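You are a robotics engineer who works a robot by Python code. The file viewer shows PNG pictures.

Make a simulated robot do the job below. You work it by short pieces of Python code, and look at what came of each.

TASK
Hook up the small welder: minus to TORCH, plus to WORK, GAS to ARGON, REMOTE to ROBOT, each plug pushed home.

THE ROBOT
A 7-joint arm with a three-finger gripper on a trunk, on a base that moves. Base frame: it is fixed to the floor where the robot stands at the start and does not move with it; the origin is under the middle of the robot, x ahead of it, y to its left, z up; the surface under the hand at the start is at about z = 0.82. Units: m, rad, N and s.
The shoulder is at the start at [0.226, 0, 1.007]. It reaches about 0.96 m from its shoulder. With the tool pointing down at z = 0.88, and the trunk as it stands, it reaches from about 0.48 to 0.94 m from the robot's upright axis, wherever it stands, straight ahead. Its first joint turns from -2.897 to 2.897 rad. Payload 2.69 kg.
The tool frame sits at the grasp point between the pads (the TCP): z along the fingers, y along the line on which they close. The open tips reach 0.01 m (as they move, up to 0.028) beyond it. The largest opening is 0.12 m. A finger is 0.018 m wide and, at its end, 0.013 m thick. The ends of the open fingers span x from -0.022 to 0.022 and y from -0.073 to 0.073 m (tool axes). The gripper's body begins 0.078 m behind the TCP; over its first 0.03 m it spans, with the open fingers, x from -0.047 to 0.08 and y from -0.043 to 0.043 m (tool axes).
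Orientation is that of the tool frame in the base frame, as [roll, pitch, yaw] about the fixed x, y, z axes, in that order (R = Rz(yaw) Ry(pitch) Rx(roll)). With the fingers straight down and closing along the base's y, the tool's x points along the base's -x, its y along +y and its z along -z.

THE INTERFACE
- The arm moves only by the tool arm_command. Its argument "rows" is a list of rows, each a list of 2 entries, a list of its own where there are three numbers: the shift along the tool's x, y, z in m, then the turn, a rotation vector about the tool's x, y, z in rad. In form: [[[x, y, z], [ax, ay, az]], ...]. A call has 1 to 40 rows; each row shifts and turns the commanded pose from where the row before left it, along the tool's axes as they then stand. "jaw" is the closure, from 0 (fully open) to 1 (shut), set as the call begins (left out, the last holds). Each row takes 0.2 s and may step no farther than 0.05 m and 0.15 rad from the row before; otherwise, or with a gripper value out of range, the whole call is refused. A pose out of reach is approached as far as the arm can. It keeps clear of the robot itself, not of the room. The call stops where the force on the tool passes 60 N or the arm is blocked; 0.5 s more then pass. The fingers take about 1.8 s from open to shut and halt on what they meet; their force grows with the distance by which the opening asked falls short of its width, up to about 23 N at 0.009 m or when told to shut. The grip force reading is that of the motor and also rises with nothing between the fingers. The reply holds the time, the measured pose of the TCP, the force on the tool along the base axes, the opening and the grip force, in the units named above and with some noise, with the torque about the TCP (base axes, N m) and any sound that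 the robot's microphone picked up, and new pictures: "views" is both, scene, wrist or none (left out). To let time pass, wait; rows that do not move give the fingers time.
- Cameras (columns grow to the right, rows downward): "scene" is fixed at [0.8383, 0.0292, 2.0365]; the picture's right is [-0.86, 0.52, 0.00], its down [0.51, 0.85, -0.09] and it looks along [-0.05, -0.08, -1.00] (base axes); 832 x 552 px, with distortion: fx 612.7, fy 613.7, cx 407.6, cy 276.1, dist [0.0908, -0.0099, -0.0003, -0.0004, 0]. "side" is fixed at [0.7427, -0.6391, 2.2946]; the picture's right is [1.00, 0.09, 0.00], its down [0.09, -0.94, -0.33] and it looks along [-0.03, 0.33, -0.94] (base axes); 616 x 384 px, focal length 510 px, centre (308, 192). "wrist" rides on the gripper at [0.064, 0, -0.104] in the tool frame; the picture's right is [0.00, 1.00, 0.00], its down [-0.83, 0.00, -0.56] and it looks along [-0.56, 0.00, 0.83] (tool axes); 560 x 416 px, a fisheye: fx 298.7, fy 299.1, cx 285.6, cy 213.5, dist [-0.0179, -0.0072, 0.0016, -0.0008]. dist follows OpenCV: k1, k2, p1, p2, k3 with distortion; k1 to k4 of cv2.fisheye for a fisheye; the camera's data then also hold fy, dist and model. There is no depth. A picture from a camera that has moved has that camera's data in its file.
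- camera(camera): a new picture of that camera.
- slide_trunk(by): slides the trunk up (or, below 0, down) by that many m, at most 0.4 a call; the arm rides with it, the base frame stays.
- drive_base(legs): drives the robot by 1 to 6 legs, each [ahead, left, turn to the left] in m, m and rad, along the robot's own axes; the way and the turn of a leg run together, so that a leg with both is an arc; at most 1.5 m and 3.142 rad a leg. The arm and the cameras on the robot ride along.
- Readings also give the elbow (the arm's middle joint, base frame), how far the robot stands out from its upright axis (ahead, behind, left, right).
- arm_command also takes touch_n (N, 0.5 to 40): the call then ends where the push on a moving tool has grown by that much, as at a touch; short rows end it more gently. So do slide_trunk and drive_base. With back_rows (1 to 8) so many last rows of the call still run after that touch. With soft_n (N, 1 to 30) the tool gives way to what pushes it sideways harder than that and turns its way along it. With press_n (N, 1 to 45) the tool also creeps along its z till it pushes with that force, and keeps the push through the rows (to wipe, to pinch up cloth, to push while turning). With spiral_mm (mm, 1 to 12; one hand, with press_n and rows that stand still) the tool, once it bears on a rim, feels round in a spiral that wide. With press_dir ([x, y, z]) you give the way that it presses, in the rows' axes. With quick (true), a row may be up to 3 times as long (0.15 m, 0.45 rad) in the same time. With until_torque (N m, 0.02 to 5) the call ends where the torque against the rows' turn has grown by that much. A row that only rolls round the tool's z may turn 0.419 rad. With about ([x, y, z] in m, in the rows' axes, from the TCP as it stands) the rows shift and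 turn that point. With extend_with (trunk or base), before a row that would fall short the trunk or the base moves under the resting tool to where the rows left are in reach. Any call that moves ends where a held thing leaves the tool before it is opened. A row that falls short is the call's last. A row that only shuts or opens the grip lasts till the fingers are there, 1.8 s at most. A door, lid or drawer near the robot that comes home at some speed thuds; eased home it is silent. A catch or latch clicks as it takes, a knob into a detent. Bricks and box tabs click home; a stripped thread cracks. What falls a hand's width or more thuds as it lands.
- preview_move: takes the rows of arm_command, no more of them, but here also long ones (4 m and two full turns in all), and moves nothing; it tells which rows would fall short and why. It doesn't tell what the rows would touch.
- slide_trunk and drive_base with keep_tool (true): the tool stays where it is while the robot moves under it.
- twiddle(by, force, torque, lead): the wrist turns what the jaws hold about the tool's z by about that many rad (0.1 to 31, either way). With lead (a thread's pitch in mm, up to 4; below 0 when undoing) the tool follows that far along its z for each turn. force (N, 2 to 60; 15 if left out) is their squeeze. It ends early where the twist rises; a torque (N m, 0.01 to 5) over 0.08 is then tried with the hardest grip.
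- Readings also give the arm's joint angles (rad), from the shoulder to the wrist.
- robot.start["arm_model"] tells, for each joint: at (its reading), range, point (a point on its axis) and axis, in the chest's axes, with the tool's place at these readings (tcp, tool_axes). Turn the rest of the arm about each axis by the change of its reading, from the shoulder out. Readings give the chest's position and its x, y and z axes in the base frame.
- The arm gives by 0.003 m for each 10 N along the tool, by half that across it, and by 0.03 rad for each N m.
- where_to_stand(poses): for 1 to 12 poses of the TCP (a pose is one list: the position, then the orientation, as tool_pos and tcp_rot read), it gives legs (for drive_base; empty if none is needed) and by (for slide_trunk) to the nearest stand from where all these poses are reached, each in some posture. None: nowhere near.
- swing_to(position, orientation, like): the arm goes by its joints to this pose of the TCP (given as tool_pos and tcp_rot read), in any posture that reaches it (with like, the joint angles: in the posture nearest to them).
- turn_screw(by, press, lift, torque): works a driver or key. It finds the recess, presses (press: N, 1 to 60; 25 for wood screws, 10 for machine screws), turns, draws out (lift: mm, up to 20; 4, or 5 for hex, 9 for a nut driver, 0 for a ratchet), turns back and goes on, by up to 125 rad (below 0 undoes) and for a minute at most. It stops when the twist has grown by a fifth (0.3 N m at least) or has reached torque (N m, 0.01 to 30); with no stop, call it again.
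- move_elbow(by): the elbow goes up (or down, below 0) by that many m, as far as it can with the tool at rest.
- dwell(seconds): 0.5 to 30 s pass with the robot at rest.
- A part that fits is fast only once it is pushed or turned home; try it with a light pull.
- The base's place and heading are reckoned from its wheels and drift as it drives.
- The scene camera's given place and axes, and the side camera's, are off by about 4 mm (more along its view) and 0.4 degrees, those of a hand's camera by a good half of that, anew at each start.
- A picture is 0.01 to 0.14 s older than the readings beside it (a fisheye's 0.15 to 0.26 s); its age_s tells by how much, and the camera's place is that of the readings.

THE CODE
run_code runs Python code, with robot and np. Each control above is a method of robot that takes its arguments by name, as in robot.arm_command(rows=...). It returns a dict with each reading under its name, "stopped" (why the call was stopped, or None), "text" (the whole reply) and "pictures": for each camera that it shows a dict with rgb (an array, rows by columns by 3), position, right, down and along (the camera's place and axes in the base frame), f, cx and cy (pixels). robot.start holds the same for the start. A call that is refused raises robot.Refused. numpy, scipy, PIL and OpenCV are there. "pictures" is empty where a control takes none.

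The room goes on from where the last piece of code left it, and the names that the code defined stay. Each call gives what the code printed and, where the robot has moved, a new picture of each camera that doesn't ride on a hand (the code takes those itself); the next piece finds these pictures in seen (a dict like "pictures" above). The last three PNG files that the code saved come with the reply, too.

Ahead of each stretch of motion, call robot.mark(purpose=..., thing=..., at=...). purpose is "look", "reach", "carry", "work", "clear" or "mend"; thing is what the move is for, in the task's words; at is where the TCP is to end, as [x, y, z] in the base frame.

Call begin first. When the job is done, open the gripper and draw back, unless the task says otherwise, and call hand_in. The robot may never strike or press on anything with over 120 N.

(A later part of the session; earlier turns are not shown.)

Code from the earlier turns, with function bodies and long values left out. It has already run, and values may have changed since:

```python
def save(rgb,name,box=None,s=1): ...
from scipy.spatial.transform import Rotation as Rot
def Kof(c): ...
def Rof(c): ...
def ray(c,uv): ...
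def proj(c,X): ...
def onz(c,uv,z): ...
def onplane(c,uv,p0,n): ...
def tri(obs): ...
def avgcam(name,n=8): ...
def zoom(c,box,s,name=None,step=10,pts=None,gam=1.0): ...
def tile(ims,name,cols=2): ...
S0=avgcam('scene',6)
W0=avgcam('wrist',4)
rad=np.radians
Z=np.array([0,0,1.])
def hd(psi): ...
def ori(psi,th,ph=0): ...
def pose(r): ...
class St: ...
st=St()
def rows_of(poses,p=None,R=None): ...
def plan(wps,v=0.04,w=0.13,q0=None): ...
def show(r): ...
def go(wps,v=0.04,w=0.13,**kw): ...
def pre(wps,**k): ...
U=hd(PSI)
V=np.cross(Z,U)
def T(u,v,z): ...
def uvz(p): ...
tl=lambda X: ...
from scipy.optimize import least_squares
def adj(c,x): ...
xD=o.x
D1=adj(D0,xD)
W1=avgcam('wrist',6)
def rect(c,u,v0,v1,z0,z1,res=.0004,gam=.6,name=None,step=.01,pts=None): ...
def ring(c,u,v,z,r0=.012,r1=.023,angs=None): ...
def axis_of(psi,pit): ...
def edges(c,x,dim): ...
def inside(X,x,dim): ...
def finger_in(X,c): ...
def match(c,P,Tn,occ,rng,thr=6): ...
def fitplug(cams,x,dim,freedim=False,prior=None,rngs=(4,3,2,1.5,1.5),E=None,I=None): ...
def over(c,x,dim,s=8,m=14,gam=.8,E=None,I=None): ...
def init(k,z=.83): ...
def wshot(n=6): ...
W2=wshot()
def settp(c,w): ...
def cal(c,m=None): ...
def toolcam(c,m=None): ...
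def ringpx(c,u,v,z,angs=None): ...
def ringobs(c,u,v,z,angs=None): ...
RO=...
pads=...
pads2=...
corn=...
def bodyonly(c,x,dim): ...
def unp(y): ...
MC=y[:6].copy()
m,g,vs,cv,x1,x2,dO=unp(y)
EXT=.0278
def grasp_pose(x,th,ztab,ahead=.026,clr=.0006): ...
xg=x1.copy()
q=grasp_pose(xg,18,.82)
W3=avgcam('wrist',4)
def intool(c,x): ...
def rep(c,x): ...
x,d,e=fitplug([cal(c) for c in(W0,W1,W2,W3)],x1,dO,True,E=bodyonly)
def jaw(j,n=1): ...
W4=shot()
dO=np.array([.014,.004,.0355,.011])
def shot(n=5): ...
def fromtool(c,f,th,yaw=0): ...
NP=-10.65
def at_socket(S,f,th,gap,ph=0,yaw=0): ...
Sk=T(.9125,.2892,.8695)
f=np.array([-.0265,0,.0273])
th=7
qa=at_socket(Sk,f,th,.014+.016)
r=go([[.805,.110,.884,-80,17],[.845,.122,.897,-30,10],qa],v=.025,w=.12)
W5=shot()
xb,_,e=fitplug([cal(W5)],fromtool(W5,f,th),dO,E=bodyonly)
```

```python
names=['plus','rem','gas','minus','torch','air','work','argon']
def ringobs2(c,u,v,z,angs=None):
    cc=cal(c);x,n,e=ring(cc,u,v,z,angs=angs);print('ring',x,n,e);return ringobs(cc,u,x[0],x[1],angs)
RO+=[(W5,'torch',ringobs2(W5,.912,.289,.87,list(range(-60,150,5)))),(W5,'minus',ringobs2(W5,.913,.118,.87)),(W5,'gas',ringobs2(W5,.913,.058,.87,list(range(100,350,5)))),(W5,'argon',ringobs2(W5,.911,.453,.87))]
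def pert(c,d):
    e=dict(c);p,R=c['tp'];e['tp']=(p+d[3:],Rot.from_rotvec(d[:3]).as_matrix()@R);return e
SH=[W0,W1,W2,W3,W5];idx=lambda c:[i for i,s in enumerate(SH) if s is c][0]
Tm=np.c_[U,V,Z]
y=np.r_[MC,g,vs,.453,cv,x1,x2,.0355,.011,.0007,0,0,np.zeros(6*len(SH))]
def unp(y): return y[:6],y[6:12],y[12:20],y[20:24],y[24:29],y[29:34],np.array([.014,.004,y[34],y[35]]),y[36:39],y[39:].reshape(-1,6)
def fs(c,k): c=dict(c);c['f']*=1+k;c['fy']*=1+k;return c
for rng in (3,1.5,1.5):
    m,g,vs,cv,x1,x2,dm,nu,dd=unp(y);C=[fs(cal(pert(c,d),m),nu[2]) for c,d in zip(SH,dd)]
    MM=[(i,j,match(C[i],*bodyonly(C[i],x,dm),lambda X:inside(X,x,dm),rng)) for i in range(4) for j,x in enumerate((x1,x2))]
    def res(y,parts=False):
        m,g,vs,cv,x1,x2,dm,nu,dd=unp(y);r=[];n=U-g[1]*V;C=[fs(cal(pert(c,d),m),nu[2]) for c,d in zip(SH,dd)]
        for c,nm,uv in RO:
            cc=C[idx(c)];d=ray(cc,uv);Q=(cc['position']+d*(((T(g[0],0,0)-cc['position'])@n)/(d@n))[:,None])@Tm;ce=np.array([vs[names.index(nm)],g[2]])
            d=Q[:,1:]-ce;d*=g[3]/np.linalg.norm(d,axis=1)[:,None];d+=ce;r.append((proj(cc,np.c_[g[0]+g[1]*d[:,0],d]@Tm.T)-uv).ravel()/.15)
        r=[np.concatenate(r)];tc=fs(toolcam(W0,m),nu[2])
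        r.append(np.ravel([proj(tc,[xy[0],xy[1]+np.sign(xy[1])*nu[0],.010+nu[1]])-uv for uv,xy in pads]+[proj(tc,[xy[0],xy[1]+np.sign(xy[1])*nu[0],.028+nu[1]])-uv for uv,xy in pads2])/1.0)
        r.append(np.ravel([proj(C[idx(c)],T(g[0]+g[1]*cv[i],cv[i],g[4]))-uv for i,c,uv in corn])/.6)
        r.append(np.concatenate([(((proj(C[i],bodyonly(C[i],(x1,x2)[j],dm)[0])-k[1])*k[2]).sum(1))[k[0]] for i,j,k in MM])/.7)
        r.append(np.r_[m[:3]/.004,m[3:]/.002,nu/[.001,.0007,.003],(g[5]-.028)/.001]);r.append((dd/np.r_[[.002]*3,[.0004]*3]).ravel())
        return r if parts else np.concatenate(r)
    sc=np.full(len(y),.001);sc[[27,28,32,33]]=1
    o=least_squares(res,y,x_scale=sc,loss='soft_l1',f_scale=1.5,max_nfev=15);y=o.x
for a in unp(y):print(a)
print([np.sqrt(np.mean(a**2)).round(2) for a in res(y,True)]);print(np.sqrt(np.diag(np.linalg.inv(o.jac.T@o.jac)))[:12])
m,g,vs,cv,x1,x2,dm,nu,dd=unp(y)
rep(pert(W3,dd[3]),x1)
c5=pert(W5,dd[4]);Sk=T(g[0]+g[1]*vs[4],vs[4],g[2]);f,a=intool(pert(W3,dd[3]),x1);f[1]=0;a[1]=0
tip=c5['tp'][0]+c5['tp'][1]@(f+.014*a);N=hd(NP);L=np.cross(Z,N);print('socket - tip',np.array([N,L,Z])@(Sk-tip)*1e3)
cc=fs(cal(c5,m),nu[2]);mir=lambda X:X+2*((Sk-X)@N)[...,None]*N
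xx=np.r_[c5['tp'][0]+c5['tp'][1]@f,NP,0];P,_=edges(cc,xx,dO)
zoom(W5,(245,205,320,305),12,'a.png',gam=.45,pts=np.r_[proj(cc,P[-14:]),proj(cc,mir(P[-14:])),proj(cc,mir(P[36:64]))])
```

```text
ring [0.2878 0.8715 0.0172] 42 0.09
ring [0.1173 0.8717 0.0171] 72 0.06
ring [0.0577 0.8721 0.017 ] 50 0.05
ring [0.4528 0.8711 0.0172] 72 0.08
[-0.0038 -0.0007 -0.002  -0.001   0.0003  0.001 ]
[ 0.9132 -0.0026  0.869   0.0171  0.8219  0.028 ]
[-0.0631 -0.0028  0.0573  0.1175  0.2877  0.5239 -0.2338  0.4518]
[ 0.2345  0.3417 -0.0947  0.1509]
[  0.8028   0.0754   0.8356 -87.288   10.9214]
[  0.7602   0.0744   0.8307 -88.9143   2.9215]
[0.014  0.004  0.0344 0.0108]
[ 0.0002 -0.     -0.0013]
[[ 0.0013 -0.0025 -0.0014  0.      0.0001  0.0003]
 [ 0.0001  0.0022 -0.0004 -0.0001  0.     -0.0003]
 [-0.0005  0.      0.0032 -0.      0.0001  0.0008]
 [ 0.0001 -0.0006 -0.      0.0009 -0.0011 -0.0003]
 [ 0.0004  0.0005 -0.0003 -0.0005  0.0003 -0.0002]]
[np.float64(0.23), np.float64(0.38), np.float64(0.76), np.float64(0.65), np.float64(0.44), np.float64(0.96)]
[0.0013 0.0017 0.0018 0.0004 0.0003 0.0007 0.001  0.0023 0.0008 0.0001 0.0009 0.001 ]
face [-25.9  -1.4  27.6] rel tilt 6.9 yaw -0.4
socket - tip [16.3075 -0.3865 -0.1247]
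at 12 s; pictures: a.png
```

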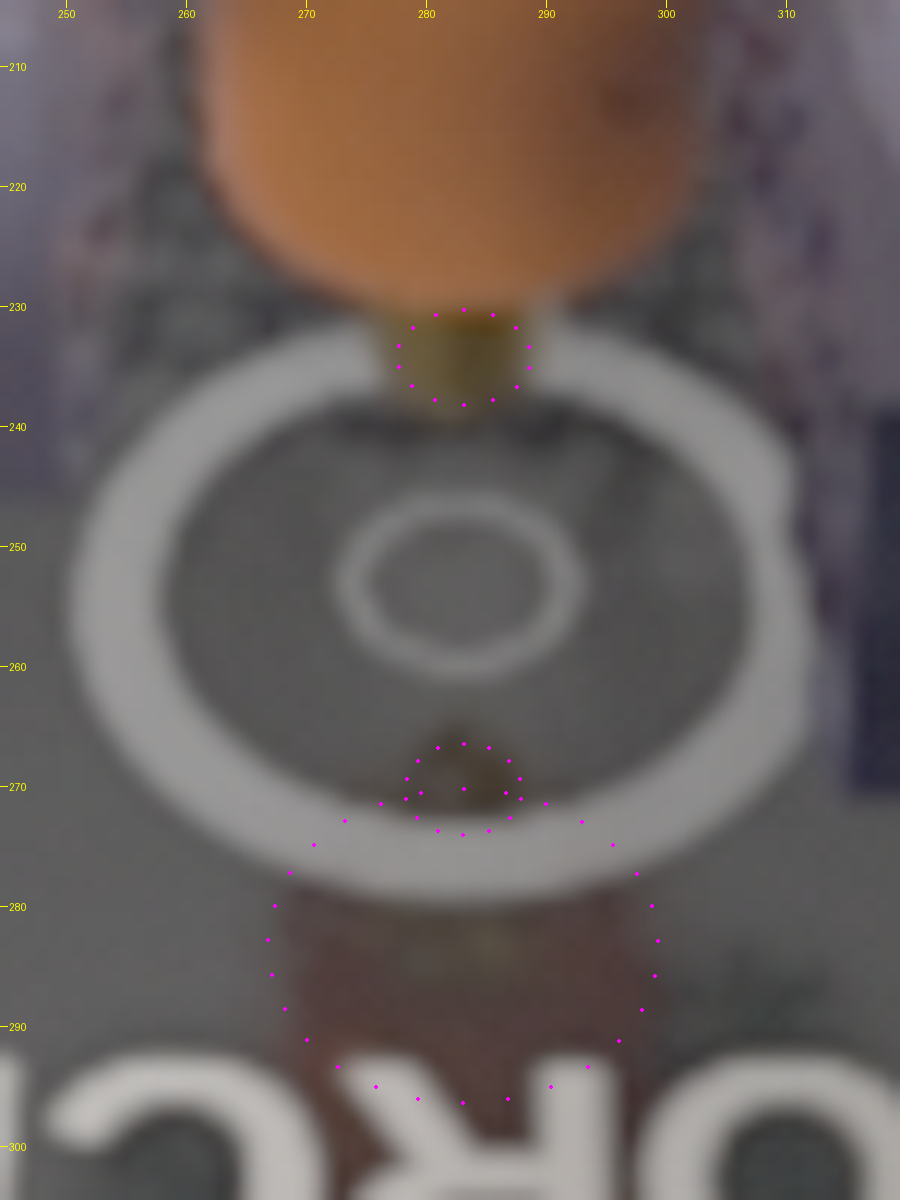

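```python
MC=m.copy();G=g.copy();VS=dict(zip(names,vs));NP=-10.8;N=hd(NP);L=np.cross(Z,N);NLZ=np.array([N,L,Z])
SK={n:T(G[0]+G[1]*v,v,G[2]) for n,v in VS.items()}
def step(n,l=0,z=0,dpsi=0,dth=0,dph=0): return st.q+np.r_[n*N+l*L+z*Z,dpsi,dth,dph]
def ringt(c,name,angs):
    cc=cal(c);a=uvz(SK[name]);x,n,e=ring(cc,a[0],a[1],a[2],angs=angs);X=T(a[0],x[0],x[1]);C=cc['position']
    return X,C+(X-C)*G[3]/x[2],n,e
def aim(c,name,f,a,dim,angs=list(range(20,146,3)),E=None):
    X,Xs,n,e=ringt(c,name,angs);p,R=c['tp'];tip=p+R@(f+dim[0]*a)
    print('socket-tip: map',(NLZ@(SK[name]-tip)*1e3).round(1),'ring on plane',(NLZ@(X-tip)*1e3).round(1),'ring by size',(NLZ@(Xs-tip)*1e3).round(1),n,e)
    aw=R@a;xx=np.r_[p+R@f,np.degrees(np.arctan2(aw[1],aw[0])),np.degrees(np.arcsin(aw[2]))];print('axis',xx[3:]);cc=cal(c);P,_=(E or edges)(cc,xx,dim)
    mir=lambda Y:Y+2*((X-Y)@N)[...,None]*N;uv=proj(cc,X).astype(int);box=(uv[0]-40,uv[1]-50,uv[0]+40,uv[1]+50)
    tile([zoom(c,box,9,gam=.45,pts=np.r_[proj(cc,P),proj(cc,mir(P[-14:])),[proj(cc,X)]]),zoom(c,box,9,gam=.45)],'a.png')
robot.mark(purpose='work',thing='orange plug into TORCH',at=step(.0305)[:3].tolist())
r=go([step(.0135,-.0008,0)],v=.005)
W6=shot();aim(W6,'torch',f,a,dO,list(range(-30,146,3)))
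```

```text
t 13.0 stop None pos [0.9049 0.1161 0.8929] F [0.6, -0.5, -1.7] M [-0.03, -0.01, -0.01] w 0.0216 g 22.4 
   q [0.3, 1.768, -1.56, 0.953, -1.508, 1.607, -2.299] elb [0.5747, -0.0747, 1.0785]
   err mm [-0.5 -1.4 -0.5] deg [ 0.23 -0.21 -0.12]
   cam-vs-reading [ 0.   0.3 -0.1] [0.   0.1  0.02]
socket-tip: map [3.2 0.6 0.3] ring on plane [ 3.2  0.8 -0.6] ring by size [ 5.1  0.8 -2.5] 38 0.04
axis [-10.7645   0.2615]
at 13 s; pictures: scene, side, a.png
```

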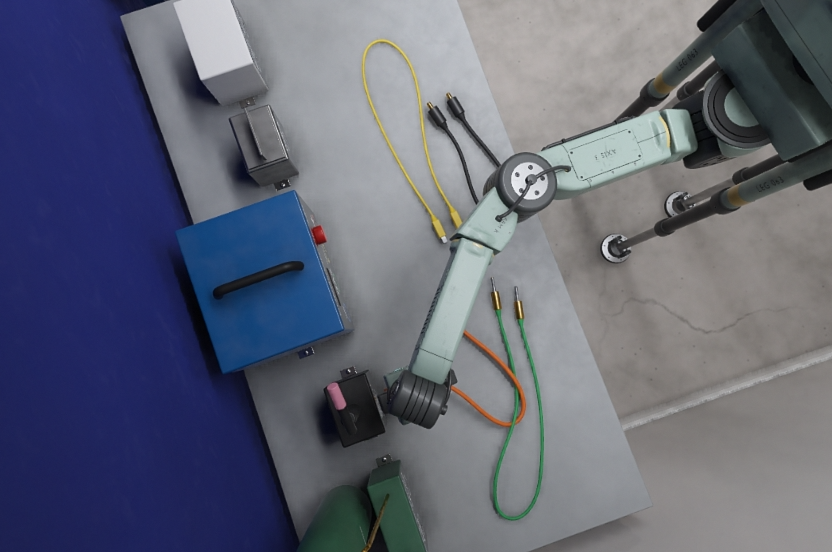

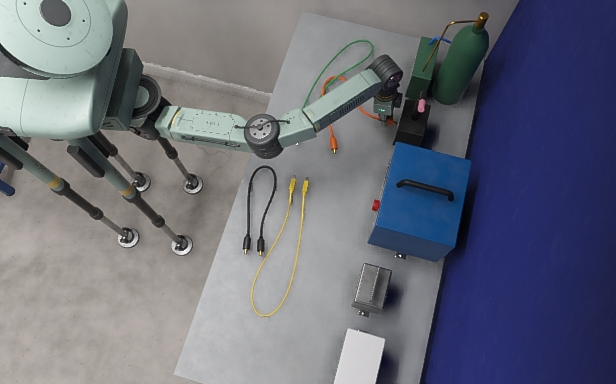

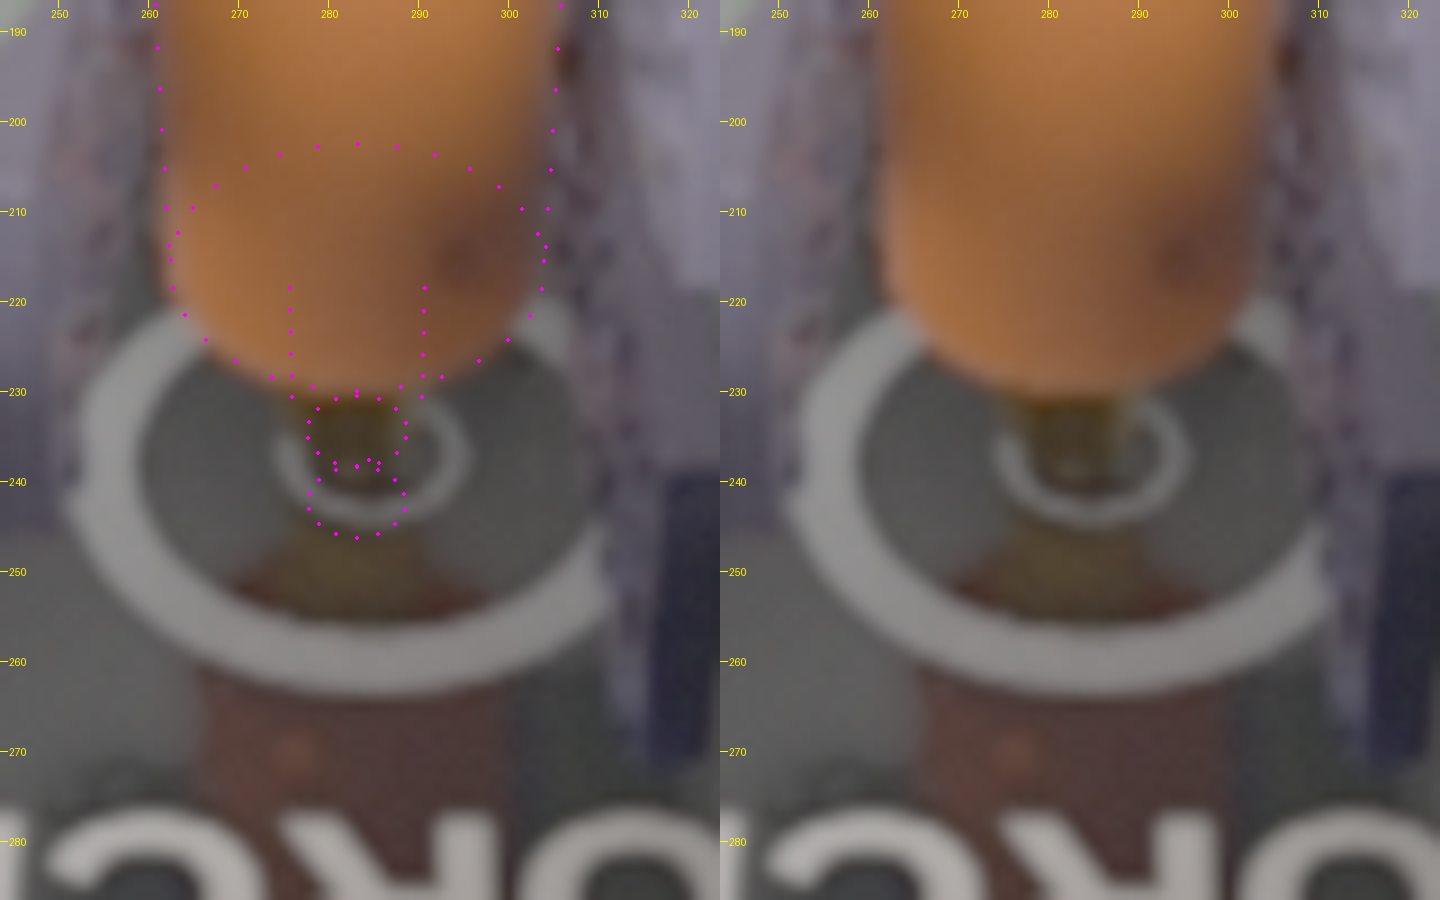

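```python
def depth(name,f,r=None):
    r=r or st.r;p,R=pose(r);print('   face-socket (n,l,z) mm',(NLZ@(p+R@f-SK[name])*1e3).round(1),'F(n,l,z)',(NLZ@np.array(r['ft_force'])).round(1),[l for l in r['text'].split('\n') if not any(l.startswith(k) for k in('time_s','tool_pos','tcp_rot','ft_force','moment','gripper_w','grasp_f','joint','elbow','trunk','robot x','stands','chest'))])
def go(wps,v=0.04,w=0.13,still=0,**kw):
    Q=plan(wps,v,w); ps=[(q[:3],ori(*q[3:])) for q in Q]
    r=robot.arm_command(rows=rows_of(ps)+[[[0,0,0],[0,0,0]]]*still,**kw); st.r=r; p,R=pose(r)
    if r['stopped']:
        Q=np.r_[[st.q],Q];t=np.linspace(0,len(Q)-1,800);F=np.array([np.interp(t,np.arange(len(Q)),Q[:,j]) for j in range(6)]).T
        st.q=F[np.argmin(np.linalg.norm(F[:,:3]-p,axis=1))].copy()
    else: st.q=Q[-1].copy()
    st.p,st.R=st.q[:3].copy(),ori(*st.q[3:])
    show(r); print('   err mm',((p-st.p)*1e3).round(1),'deg',np.degrees(Rot.from_matrix(R@st.R.T).as_rotvec()).round(2))
    return r
r=go([step(.002,.0011,-.0002),step(.0185,.0011,-.0002)],v=.0018,touch_n=7);depth('torch',f)
W7=shot();zoom(W7,(220,120,350,290),7,'a.png',gam=.55)
```

```text
t 15.2 stop stopped in row 8: the force on the tool changed by as much as was asked; the commanded pose now lies on the row's line, as far along as the tool got pos [0.9139 0.1163 0.8924] F [2.9, 0.8, -1.6] M [-0.01, -0.15, -0.02] w 0.0216 g 22.7 
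   q [0.267, 1.765, -1.567, 0.881, -1.511, 1.611, -2.334] elb [0.5773, -0.0589, 1.0789]
   err mm [-0.2 -1.7 -0.8] deg [ 0.14 -0.07 -0.19]
   face-socket (n,l,z) mm [-8.4  1.  -0.8] F(n,l,z) [ 2.7  1.3 -1.6] ["stopped in row 8: the force on the tool changed by as much as was asked; the commanded pose now lies on the row's line, as far along as the tool got"]
   cam-vs-reading [0.1 0.3 1.1] [ 0.05  0.21 -0.  ]
at 15 s; pictures: scene, side, a.png
```

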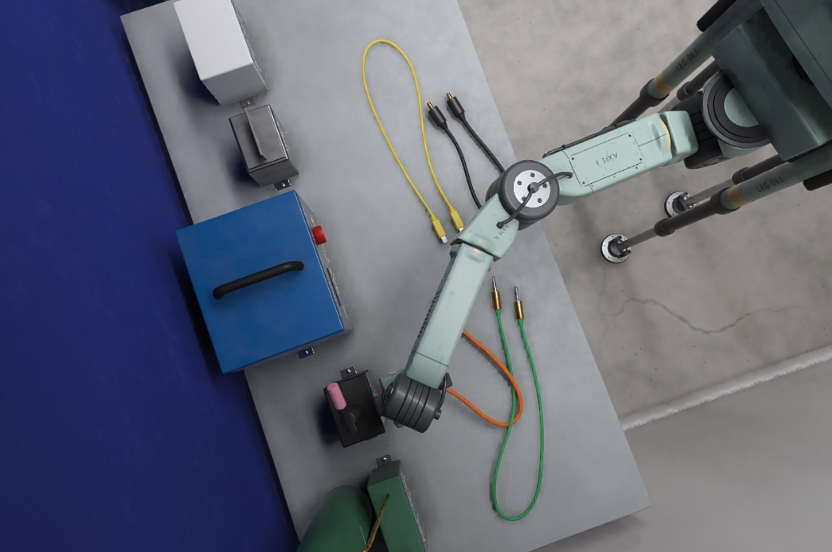

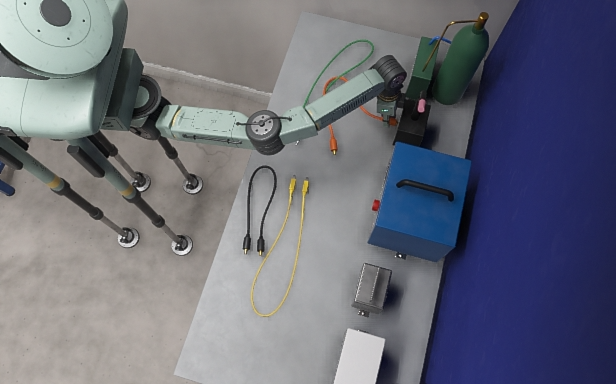

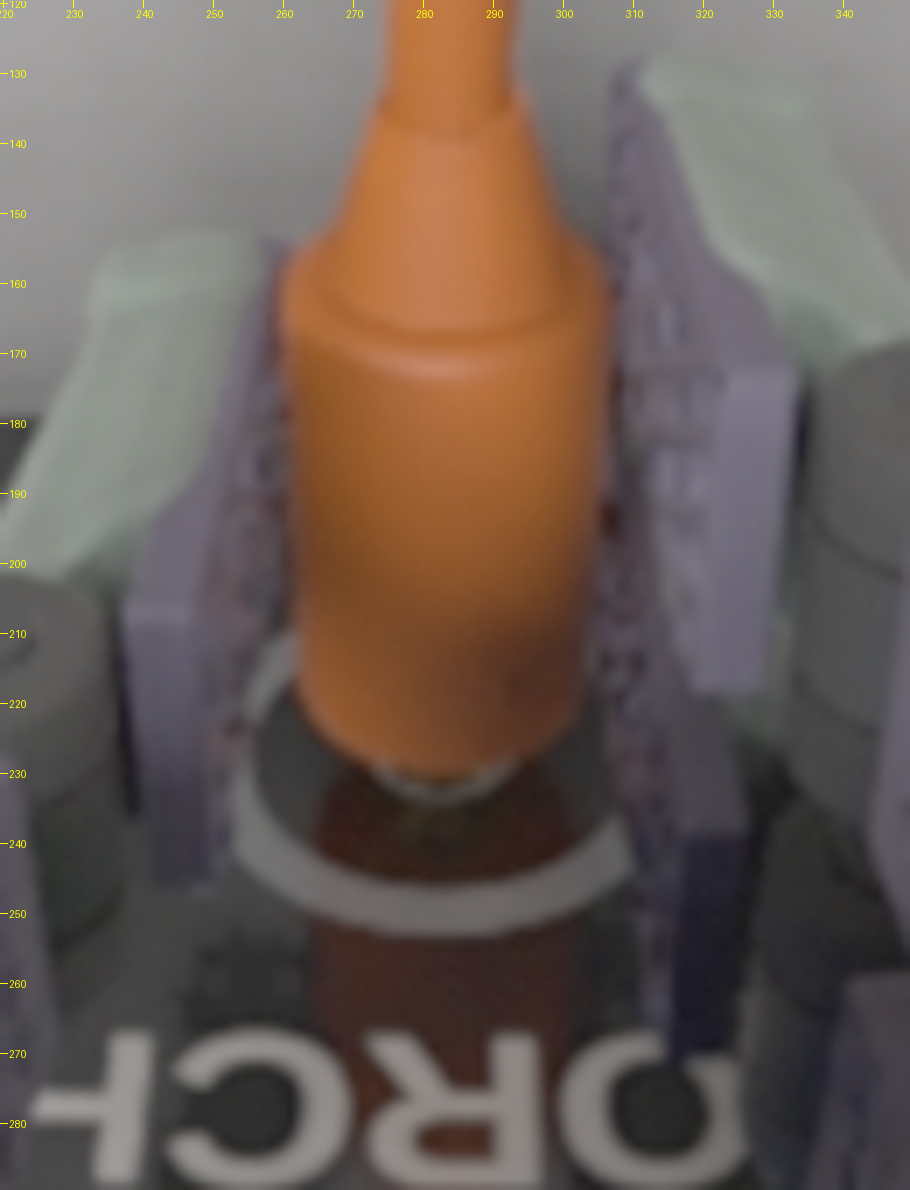

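```python
def press(F,n=8,**kw):
    r=robot.arm_command(rows=[[[0,0,0],[0,0,0]]]*n,press_n=F,press_dir=(st.R.T@N).tolist(),**kw);st.r=r;p,R=pose(r)
    st.q[:3]+=N*((p-st.q[:3])@N);st.p=st.q[:3].copy();show(r);return r
r=press(20);depth('torch',f)
W7=shot();zoom(W7,(220,120,350,290),7,'a.png',gam=.55)
```

```text
t 16.9 stop None pos [0.9196 0.1153 0.8936] F [-14.3, -0.5, -0.2] M [-0.04, 0.27, -0.18] w 0.0216 g 22.9 
   q [0.223, 1.761, -1.574, 0.791, -1.511, 1.625, -2.382] elb [0.5807, -0.0453, 1.0747]
   face-socket (n,l,z) mm [-2.9  0.9  0. ] F(n,l,z) [-14.   -3.2  -0.2] ['mean force: [-14.22, -0.97, -0.32]', 'heard: snap']
   cam-vs-reading [ 0.9 -0.2 -0.3] [ 0.12  0.18 -0.05]
at 17 s; pictures: scene, side, a.png
```

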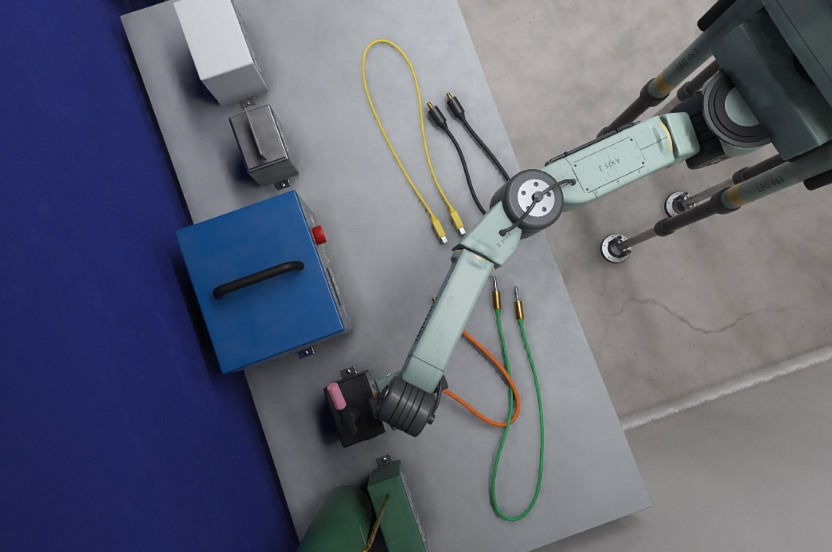

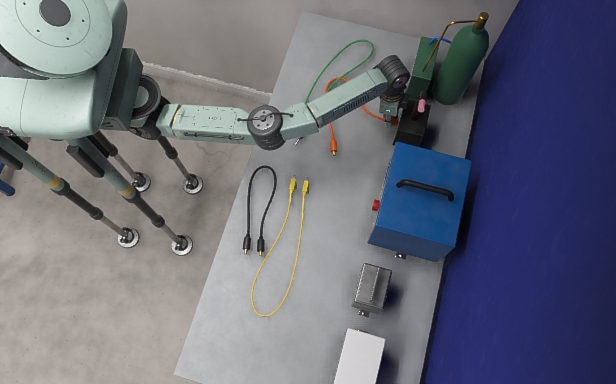

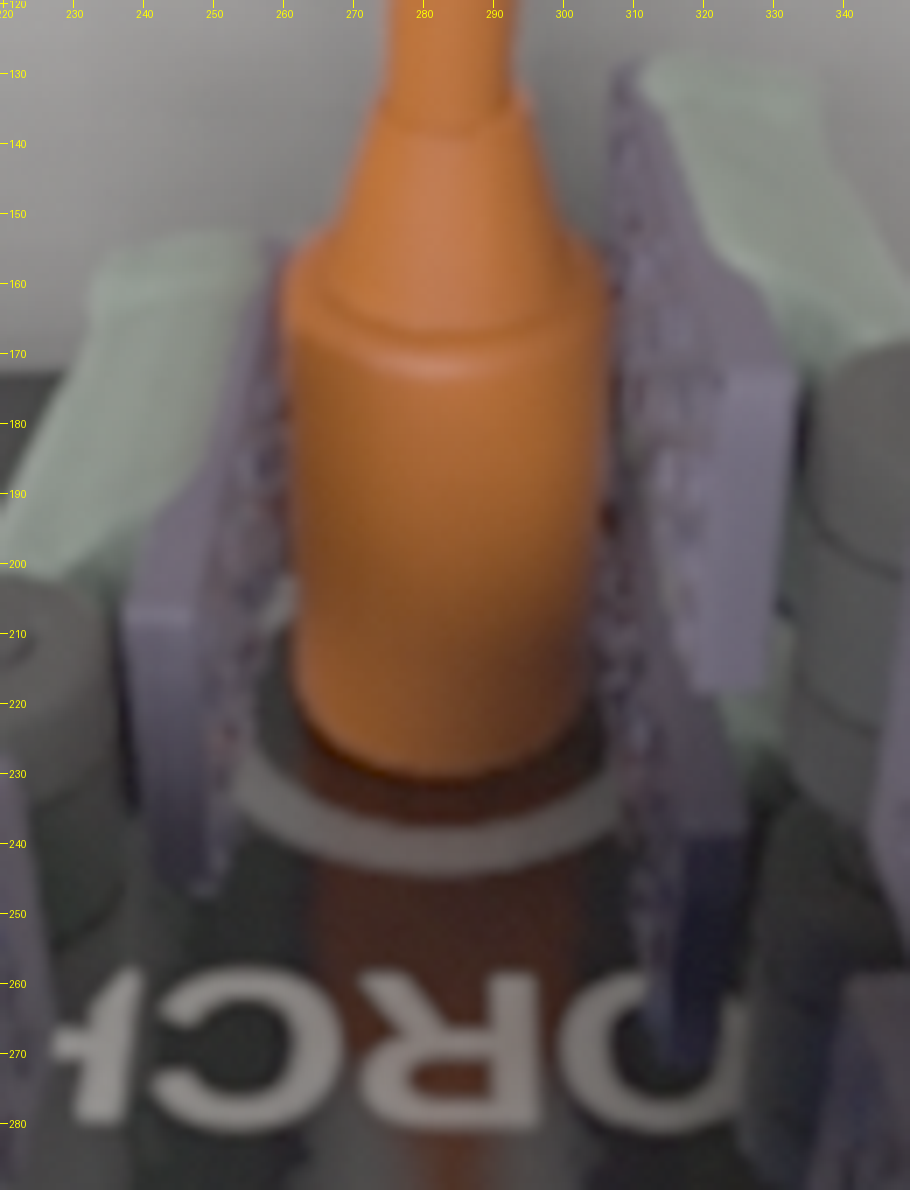

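```python
def gapimg(c,name,f):
    X,Xs,n,e=ringt(c,name,list(range(35,146,3)));p,R=c['tp'];cc=cal(c);F=p+R@f
    # slide the ring along its ray till it is level with the plug's axis
    a=uvz(SK[name]);x,_,_=ring(cc,a[0],a[1],a[2],angs=list(range(35,146,3)));top=T(a[0],x[0],x[1]+x[2]);d=top-cc['position'];k=(F[2]+G[3]-cc['position'][2])/d[2]
    print('   gap by picture mm',((cc['position']+k*d-F)@N*1e3).round(2),n,e)
gapimg(W7,'torch',f)
r=press(25,5);depth('torch',f)
W8=shot();gapimg(W8,'torch',f);zoom(W8,(220,120,350,290),7,'a.png',gam=.55)
```

```text
gap by picture mm 1.93 32 0.05
t 18.2 stop None pos [0.9224 0.1151 0.8936] F [-26.2, -0.1, -2.1] M [-0.04, 0.54, -0.17] w 0.0216 g 22.7 
   q [0.199, 1.758, -1.578, 0.74, -1.508, 1.639, -2.41] elb [0.578, -0.0354, 1.0718]
   face-socket (n,l,z) mm [-0.5  1.2 -0.4] F(n,l,z) [-25.7  -5.   -2.1] ['mean force: [-20.97, -1.13, -1.37]']
   cam-vs-reading [-0.3  0.3  1. ] [0.1  0.   0.03]
   gap by picture mm 0.53 31 0.08
at 18 s; pictures: scene, side, a.png
```

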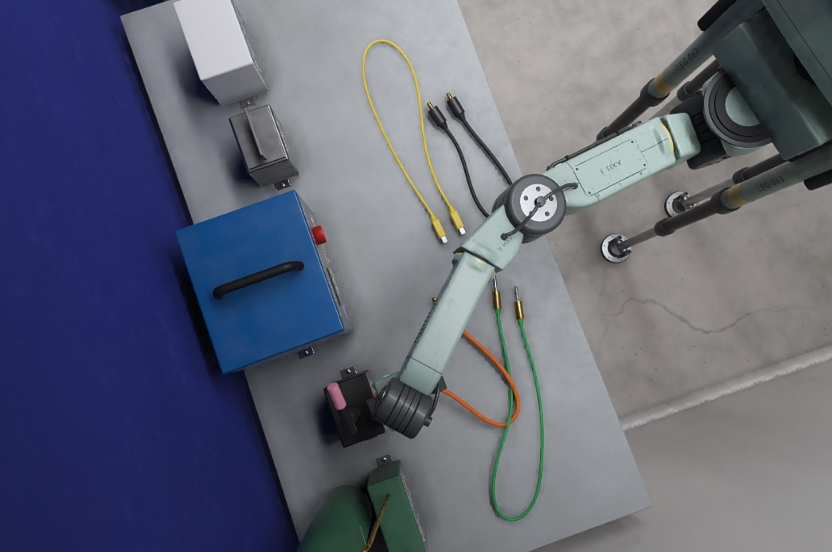

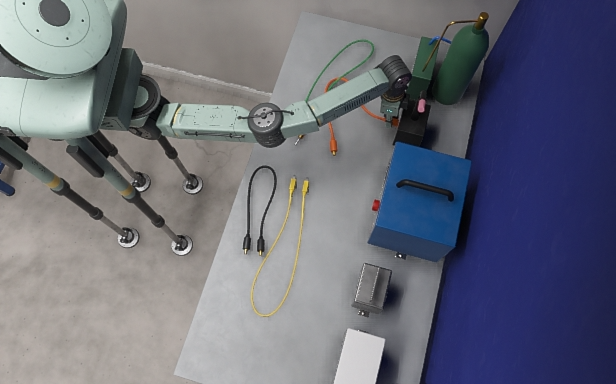

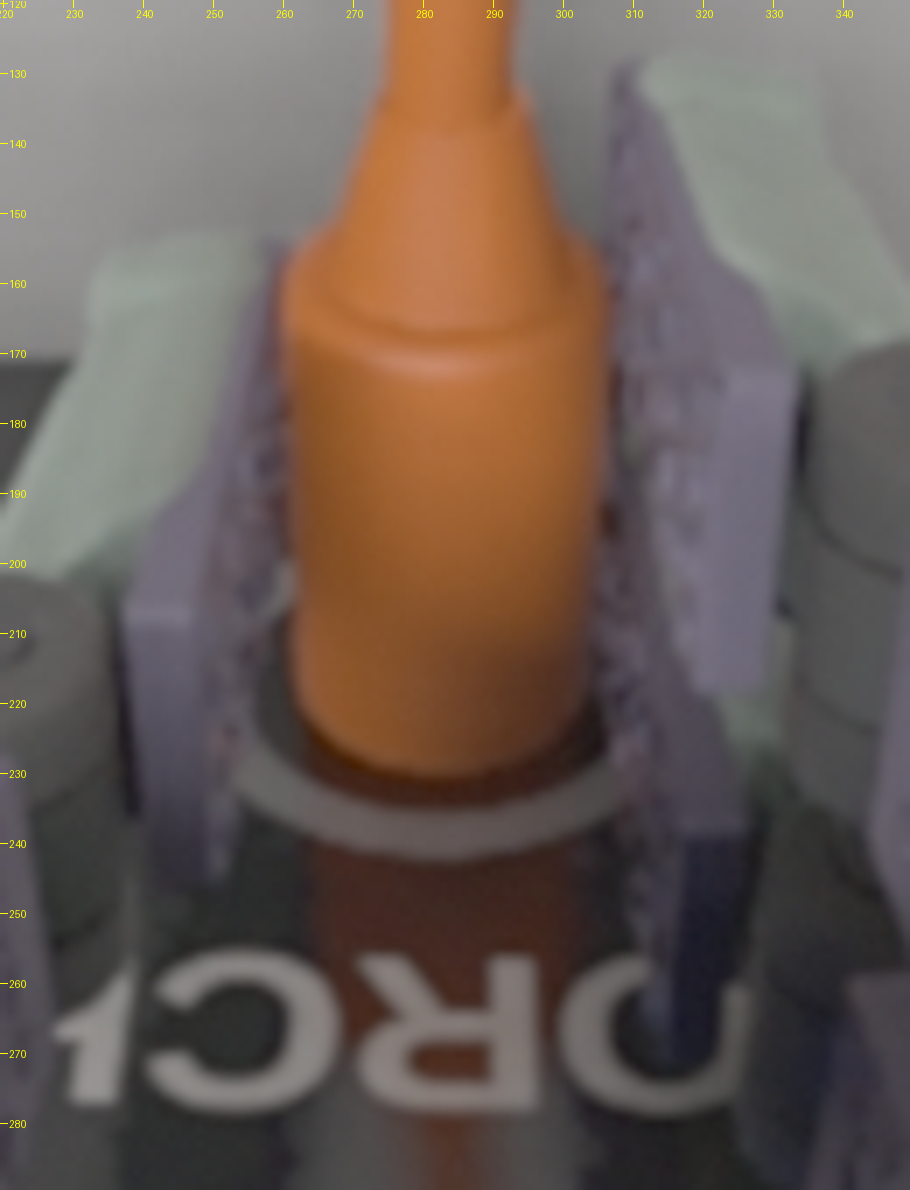

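```python
def rel(d,n=2,still=2,**kw):
    r=robot.arm_command(rows=[[(st.R.T@np.array(d)/n).tolist(),[0,0,0]]]*n+[[[0,0,0],[0,0,0]]]*still,**kw);st.r=r;show(r);return r
def sync():
    p,R=pose(st.r);F=np.array(st.r.get('mean force',st.r['ft_force']));st.q[:3]=p-F*.00015;st.p=st.q[:3].copy()
r=rel(-.004*N-.0005*L,3);depth('torch',f);print(r.keys())
```

```text
t 19.2 stop None pos [0.922  0.1138 0.8935] F [-13.1, -0.4, -1.9] M [-0.01, 0.25, -0.07] w 0.0216 g 22.6 
   q [0.223, 1.759, -1.574, 0.787, -1.511, 1.621, -2.386] elb [0.5791, -0.0436, 1.0771]
   face-socket (n,l,z) mm [-0.3  0.  -0. ] F(n,l,z) [-12.8  -2.8  -1.9] ['mean force: [-13.91, 0.36, -1.24]']
dict_keys(['stopped', 'text', 'time_s', 'tool_pos', 'tcp_rot', 'ft_force', 'mean force', 'moment', 'gripper_width', 'grasp_force', 'joint angles', 'elbow', "joints allow a turn about the tool's z of", 'trunk travel left (down, up)', 'robot x, y, heading', 'stands out', 'chest position', 'chest axes', 'pictures'])
at 19 s; pictures: scene, side
```

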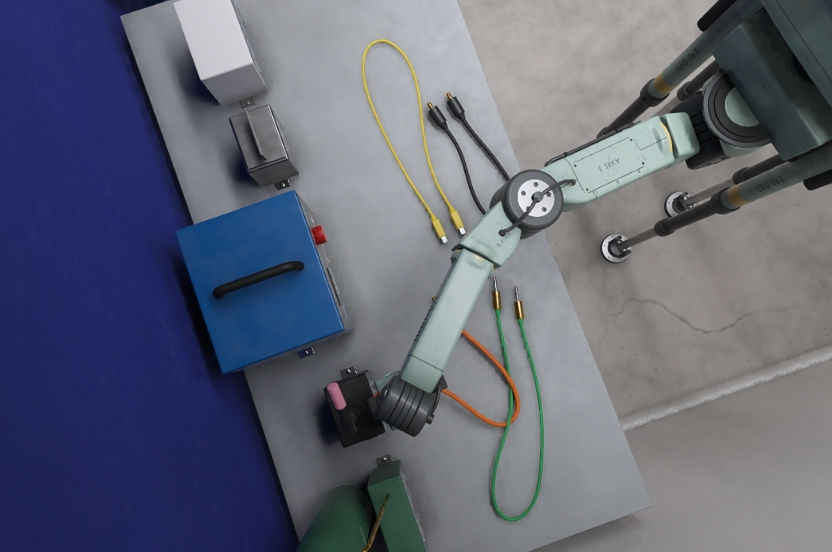

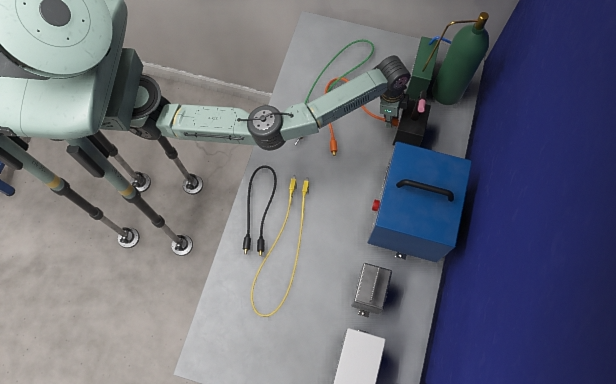

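```python
r=rel(-.005*N,3);depth('torch',f)
W8=shot();gapimg(W8,'torch',f)
```

```text
t 20.3 stop None pos [0.9218 0.1155 0.8925] F [1.3, 3.0, -0.5] M [0.01, -0.02, 0.0] w 0.0216 g 23.2 
   q [0.243, 1.761, -1.571, 0.829, -1.515, 1.607, -2.367] elb [0.579, -0.0494, 1.0727]
   face-socket (n,l,z) mm [-0.5  1.8 -0.7] F(n,l,z) [ 0.7  3.2 -0.5] ['mean force: [0.96, 1.84, -0.75]']
   cam-vs-reading [0.2 0.1 1.7] [ 0.1  -0.09 -0.06]
   gap by picture mm 0.61 31 0.08
at 20 s; pictures: scene, side
```

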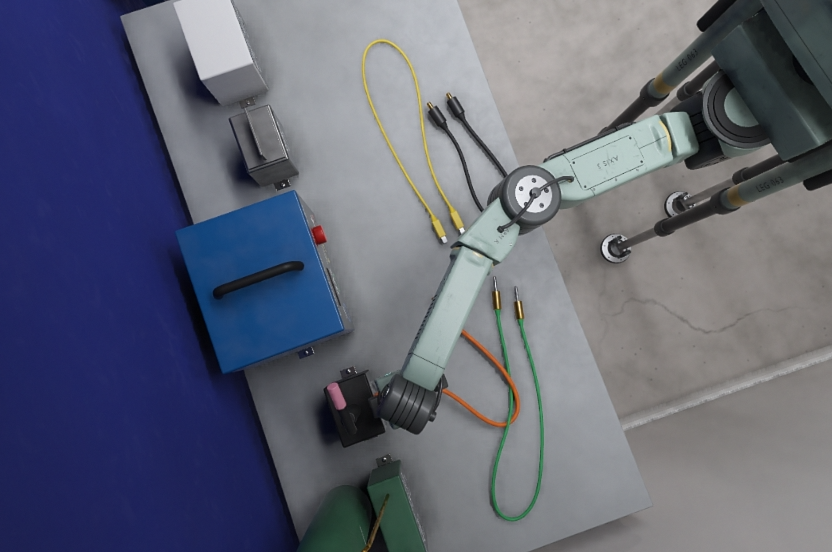

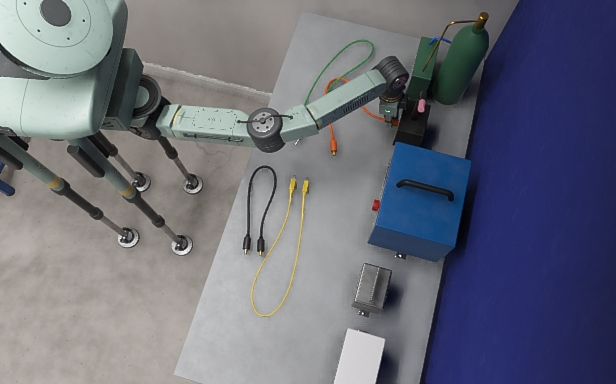

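```python
r=rel(-.0012*N,1);depth('torch',f)
W8=shot();gapimg(W8,'torch',f)
Dn=adj(avgcam('side',5),xD);Sn=avgcam('scene',4)
tile([zoom(Dn,(310,115,360,165),12),zoom(Sn,(410,270,490,350),8)],'a.png')
zoom(W8,(0,0,560,416),2,'b.png',20)
```

```text
t 21.0 stop None pos [0.9217 0.1155 0.8925] F [4.6, 1.3, -1.3] M [0.01, -0.08, 0.06] w 0.0216 g 23.2 
   q [0.246, 1.761, -1.571, 0.833, -1.515, 1.606, -2.365] elb [0.5778, -0.052, 1.0767]
   face-socket (n,l,z) mm [-0.6  1.8 -0.7] F(n,l,z) [ 4.3  2.1 -1.3] ['mean force: [4.26, 1.36, -2.04]']
   cam-vs-reading [0.3 0.1 1.7] [ 0.1  -0.16 -0.05]
   gap by picture mm 0.62 31 0.07
at 21 s; pictures: scene, side, a.png, b.png
```

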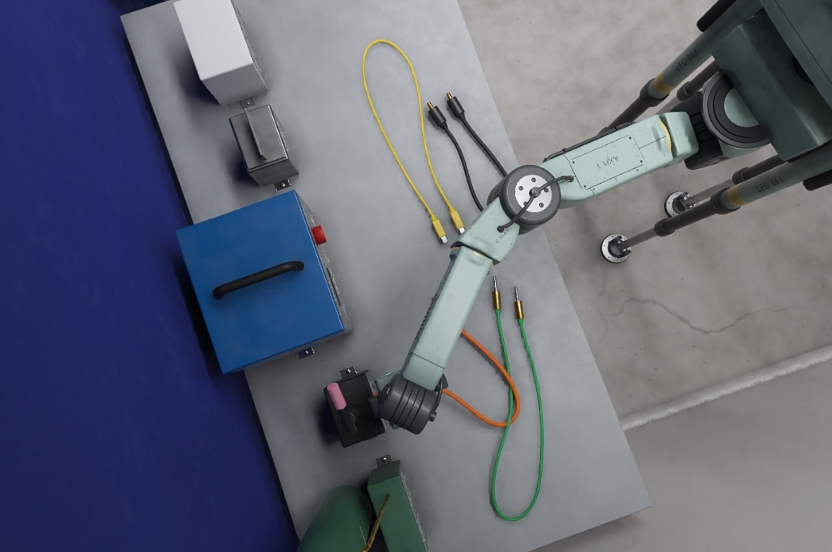

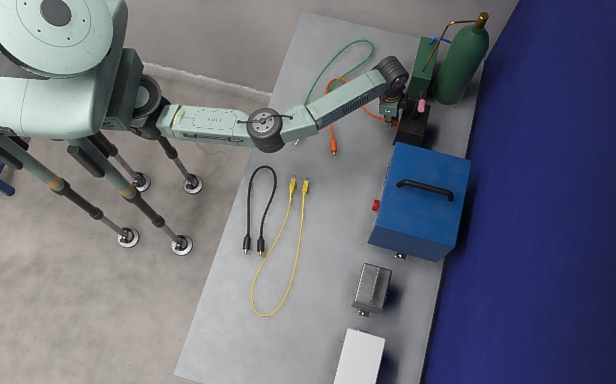

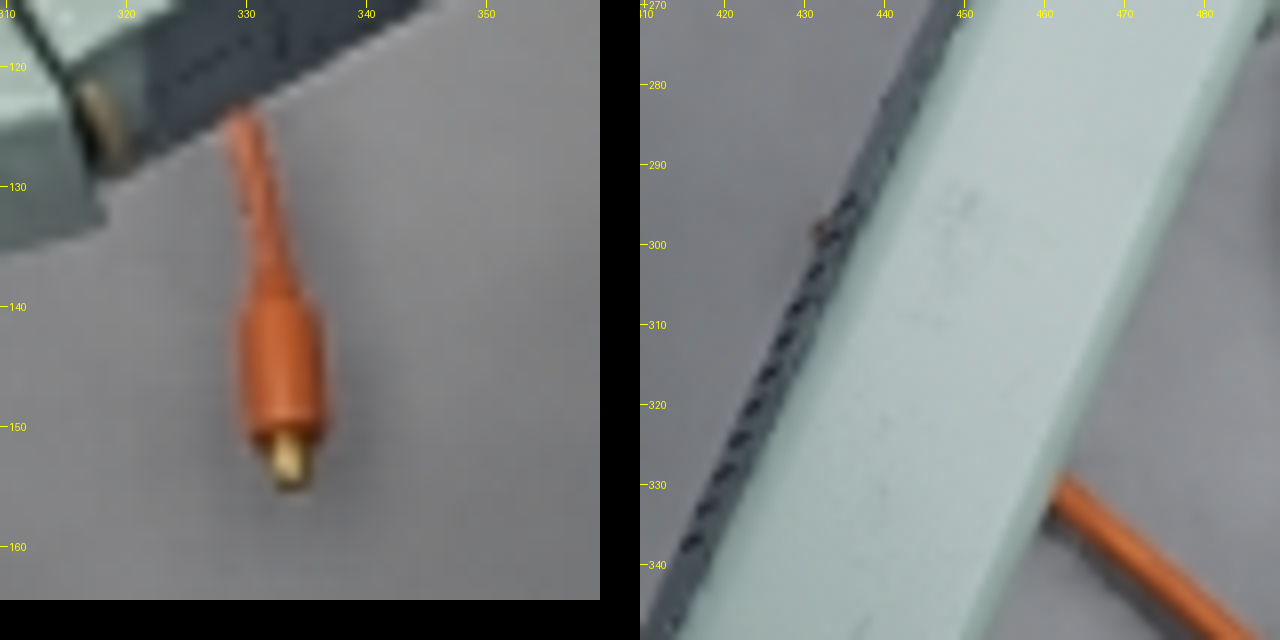

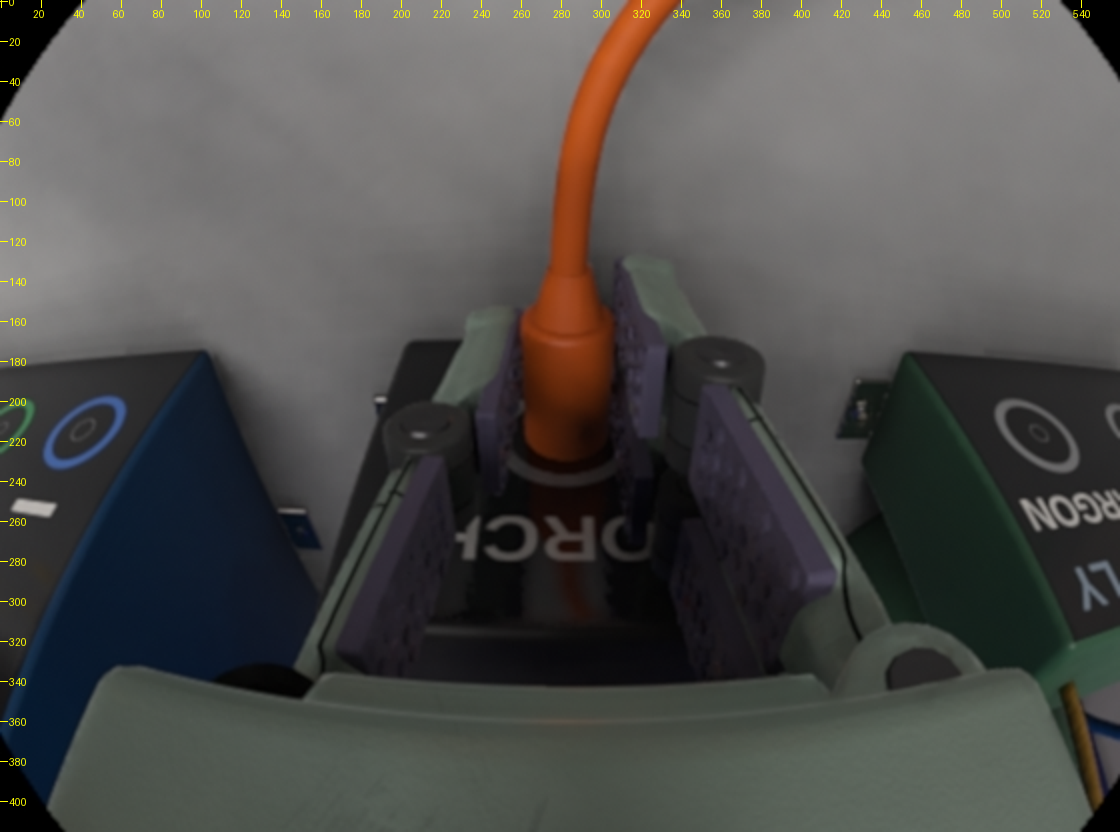

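```python
def sync():
    p,R=pose(st.r);F=np.array(st.r.get('mean force',st.r['ft_force']));st.q[:3]=p-F*.0003;st.p=st.q[:3].copy()
sync()
t=onz(Dn,(333.8,155),.831);b=onz(Dn,(332.4,137.5),.831);d=t-b;psi=np.degrees(np.arctan2(d[1],d[0]));print(t,psi,onz(Sn,(433,298.5),.831))
x2=np.r_[t-.014*hd(psi)+[0,.001,0],psi,1];ZT=.8205
q=grasp_pose(x2,17,ZT);print(q)
robot.mark(purpose='clear',thing='orange plug in TORCH',at=step(-.012,0,.035)[:3].tolist())
jaw(.70)
robot.mark(purpose='reach',thing='orange lead, plug for minus',at=q[:3].tolist())
r=go([step(-.008,0,.028),[.84,.095,.925,-42,12],q+[0,0,.032,0,0,0]],v=.03)
A1=shot()
x2,_,e=fitplug([cal(A1)],x2,dO,E=bodyonly,rngs=(8,6,4,3,2,1.5),prior=lambda x:np.array([(x[2]-.0355*np.sin(rad(max(x[4],0)))-.8305)/.0005]));print(x2,e);rep(A1,x2)
zoom(A1,(0,0,560,416),2,'a.png',20);over(cal(A1),x2,dO,8,25).save('b.png')
```

```text
[ 0.7621 -0.0035  0.831 ] -81.77157093918561 [0.7633 0.0016 0.831 ]
[  0.7553   0.0442   0.8541 -81.7716  17.       0.    ]
t 22.2 stop None pos [0.9218 0.1155 0.8926] F [-0.4, 0.7, -0.1] M [-0.01, -0.02, -0.02] w 0.036 g 0.0 
   q [0.243, 1.761, -1.571, 0.827, -1.517, 1.606, -2.368] elb [0.5772, -0.0519, 1.0743]
t 25.2 stop None pos [0.7544 0.044  0.8837] F [0.0, -0.5, 0.0] M [0.0, 0.05, -0.02] w 0.036 g 0.0 
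   q [0.63, 1.906, -1.62, 1.651, -1.436, 1.724, -0.717] elb [0.5237, -0.1727, 1.1244]
   err mm [-0.9 -0.2 -2.4] deg [-0.07 -0.04 -0.3 ]
   cam-vs-reading [-1.3 -1.   1.5] [-0.06 -0.15 -0.04]
[  0.7585   0.0105   0.8258 -82.6968  -5.4923] 0.19
face [-14.6   0.   65.9] rel tilt 22.6 yaw -0.6
at 25 s; pictures: scene, side, a.png, b.png
```

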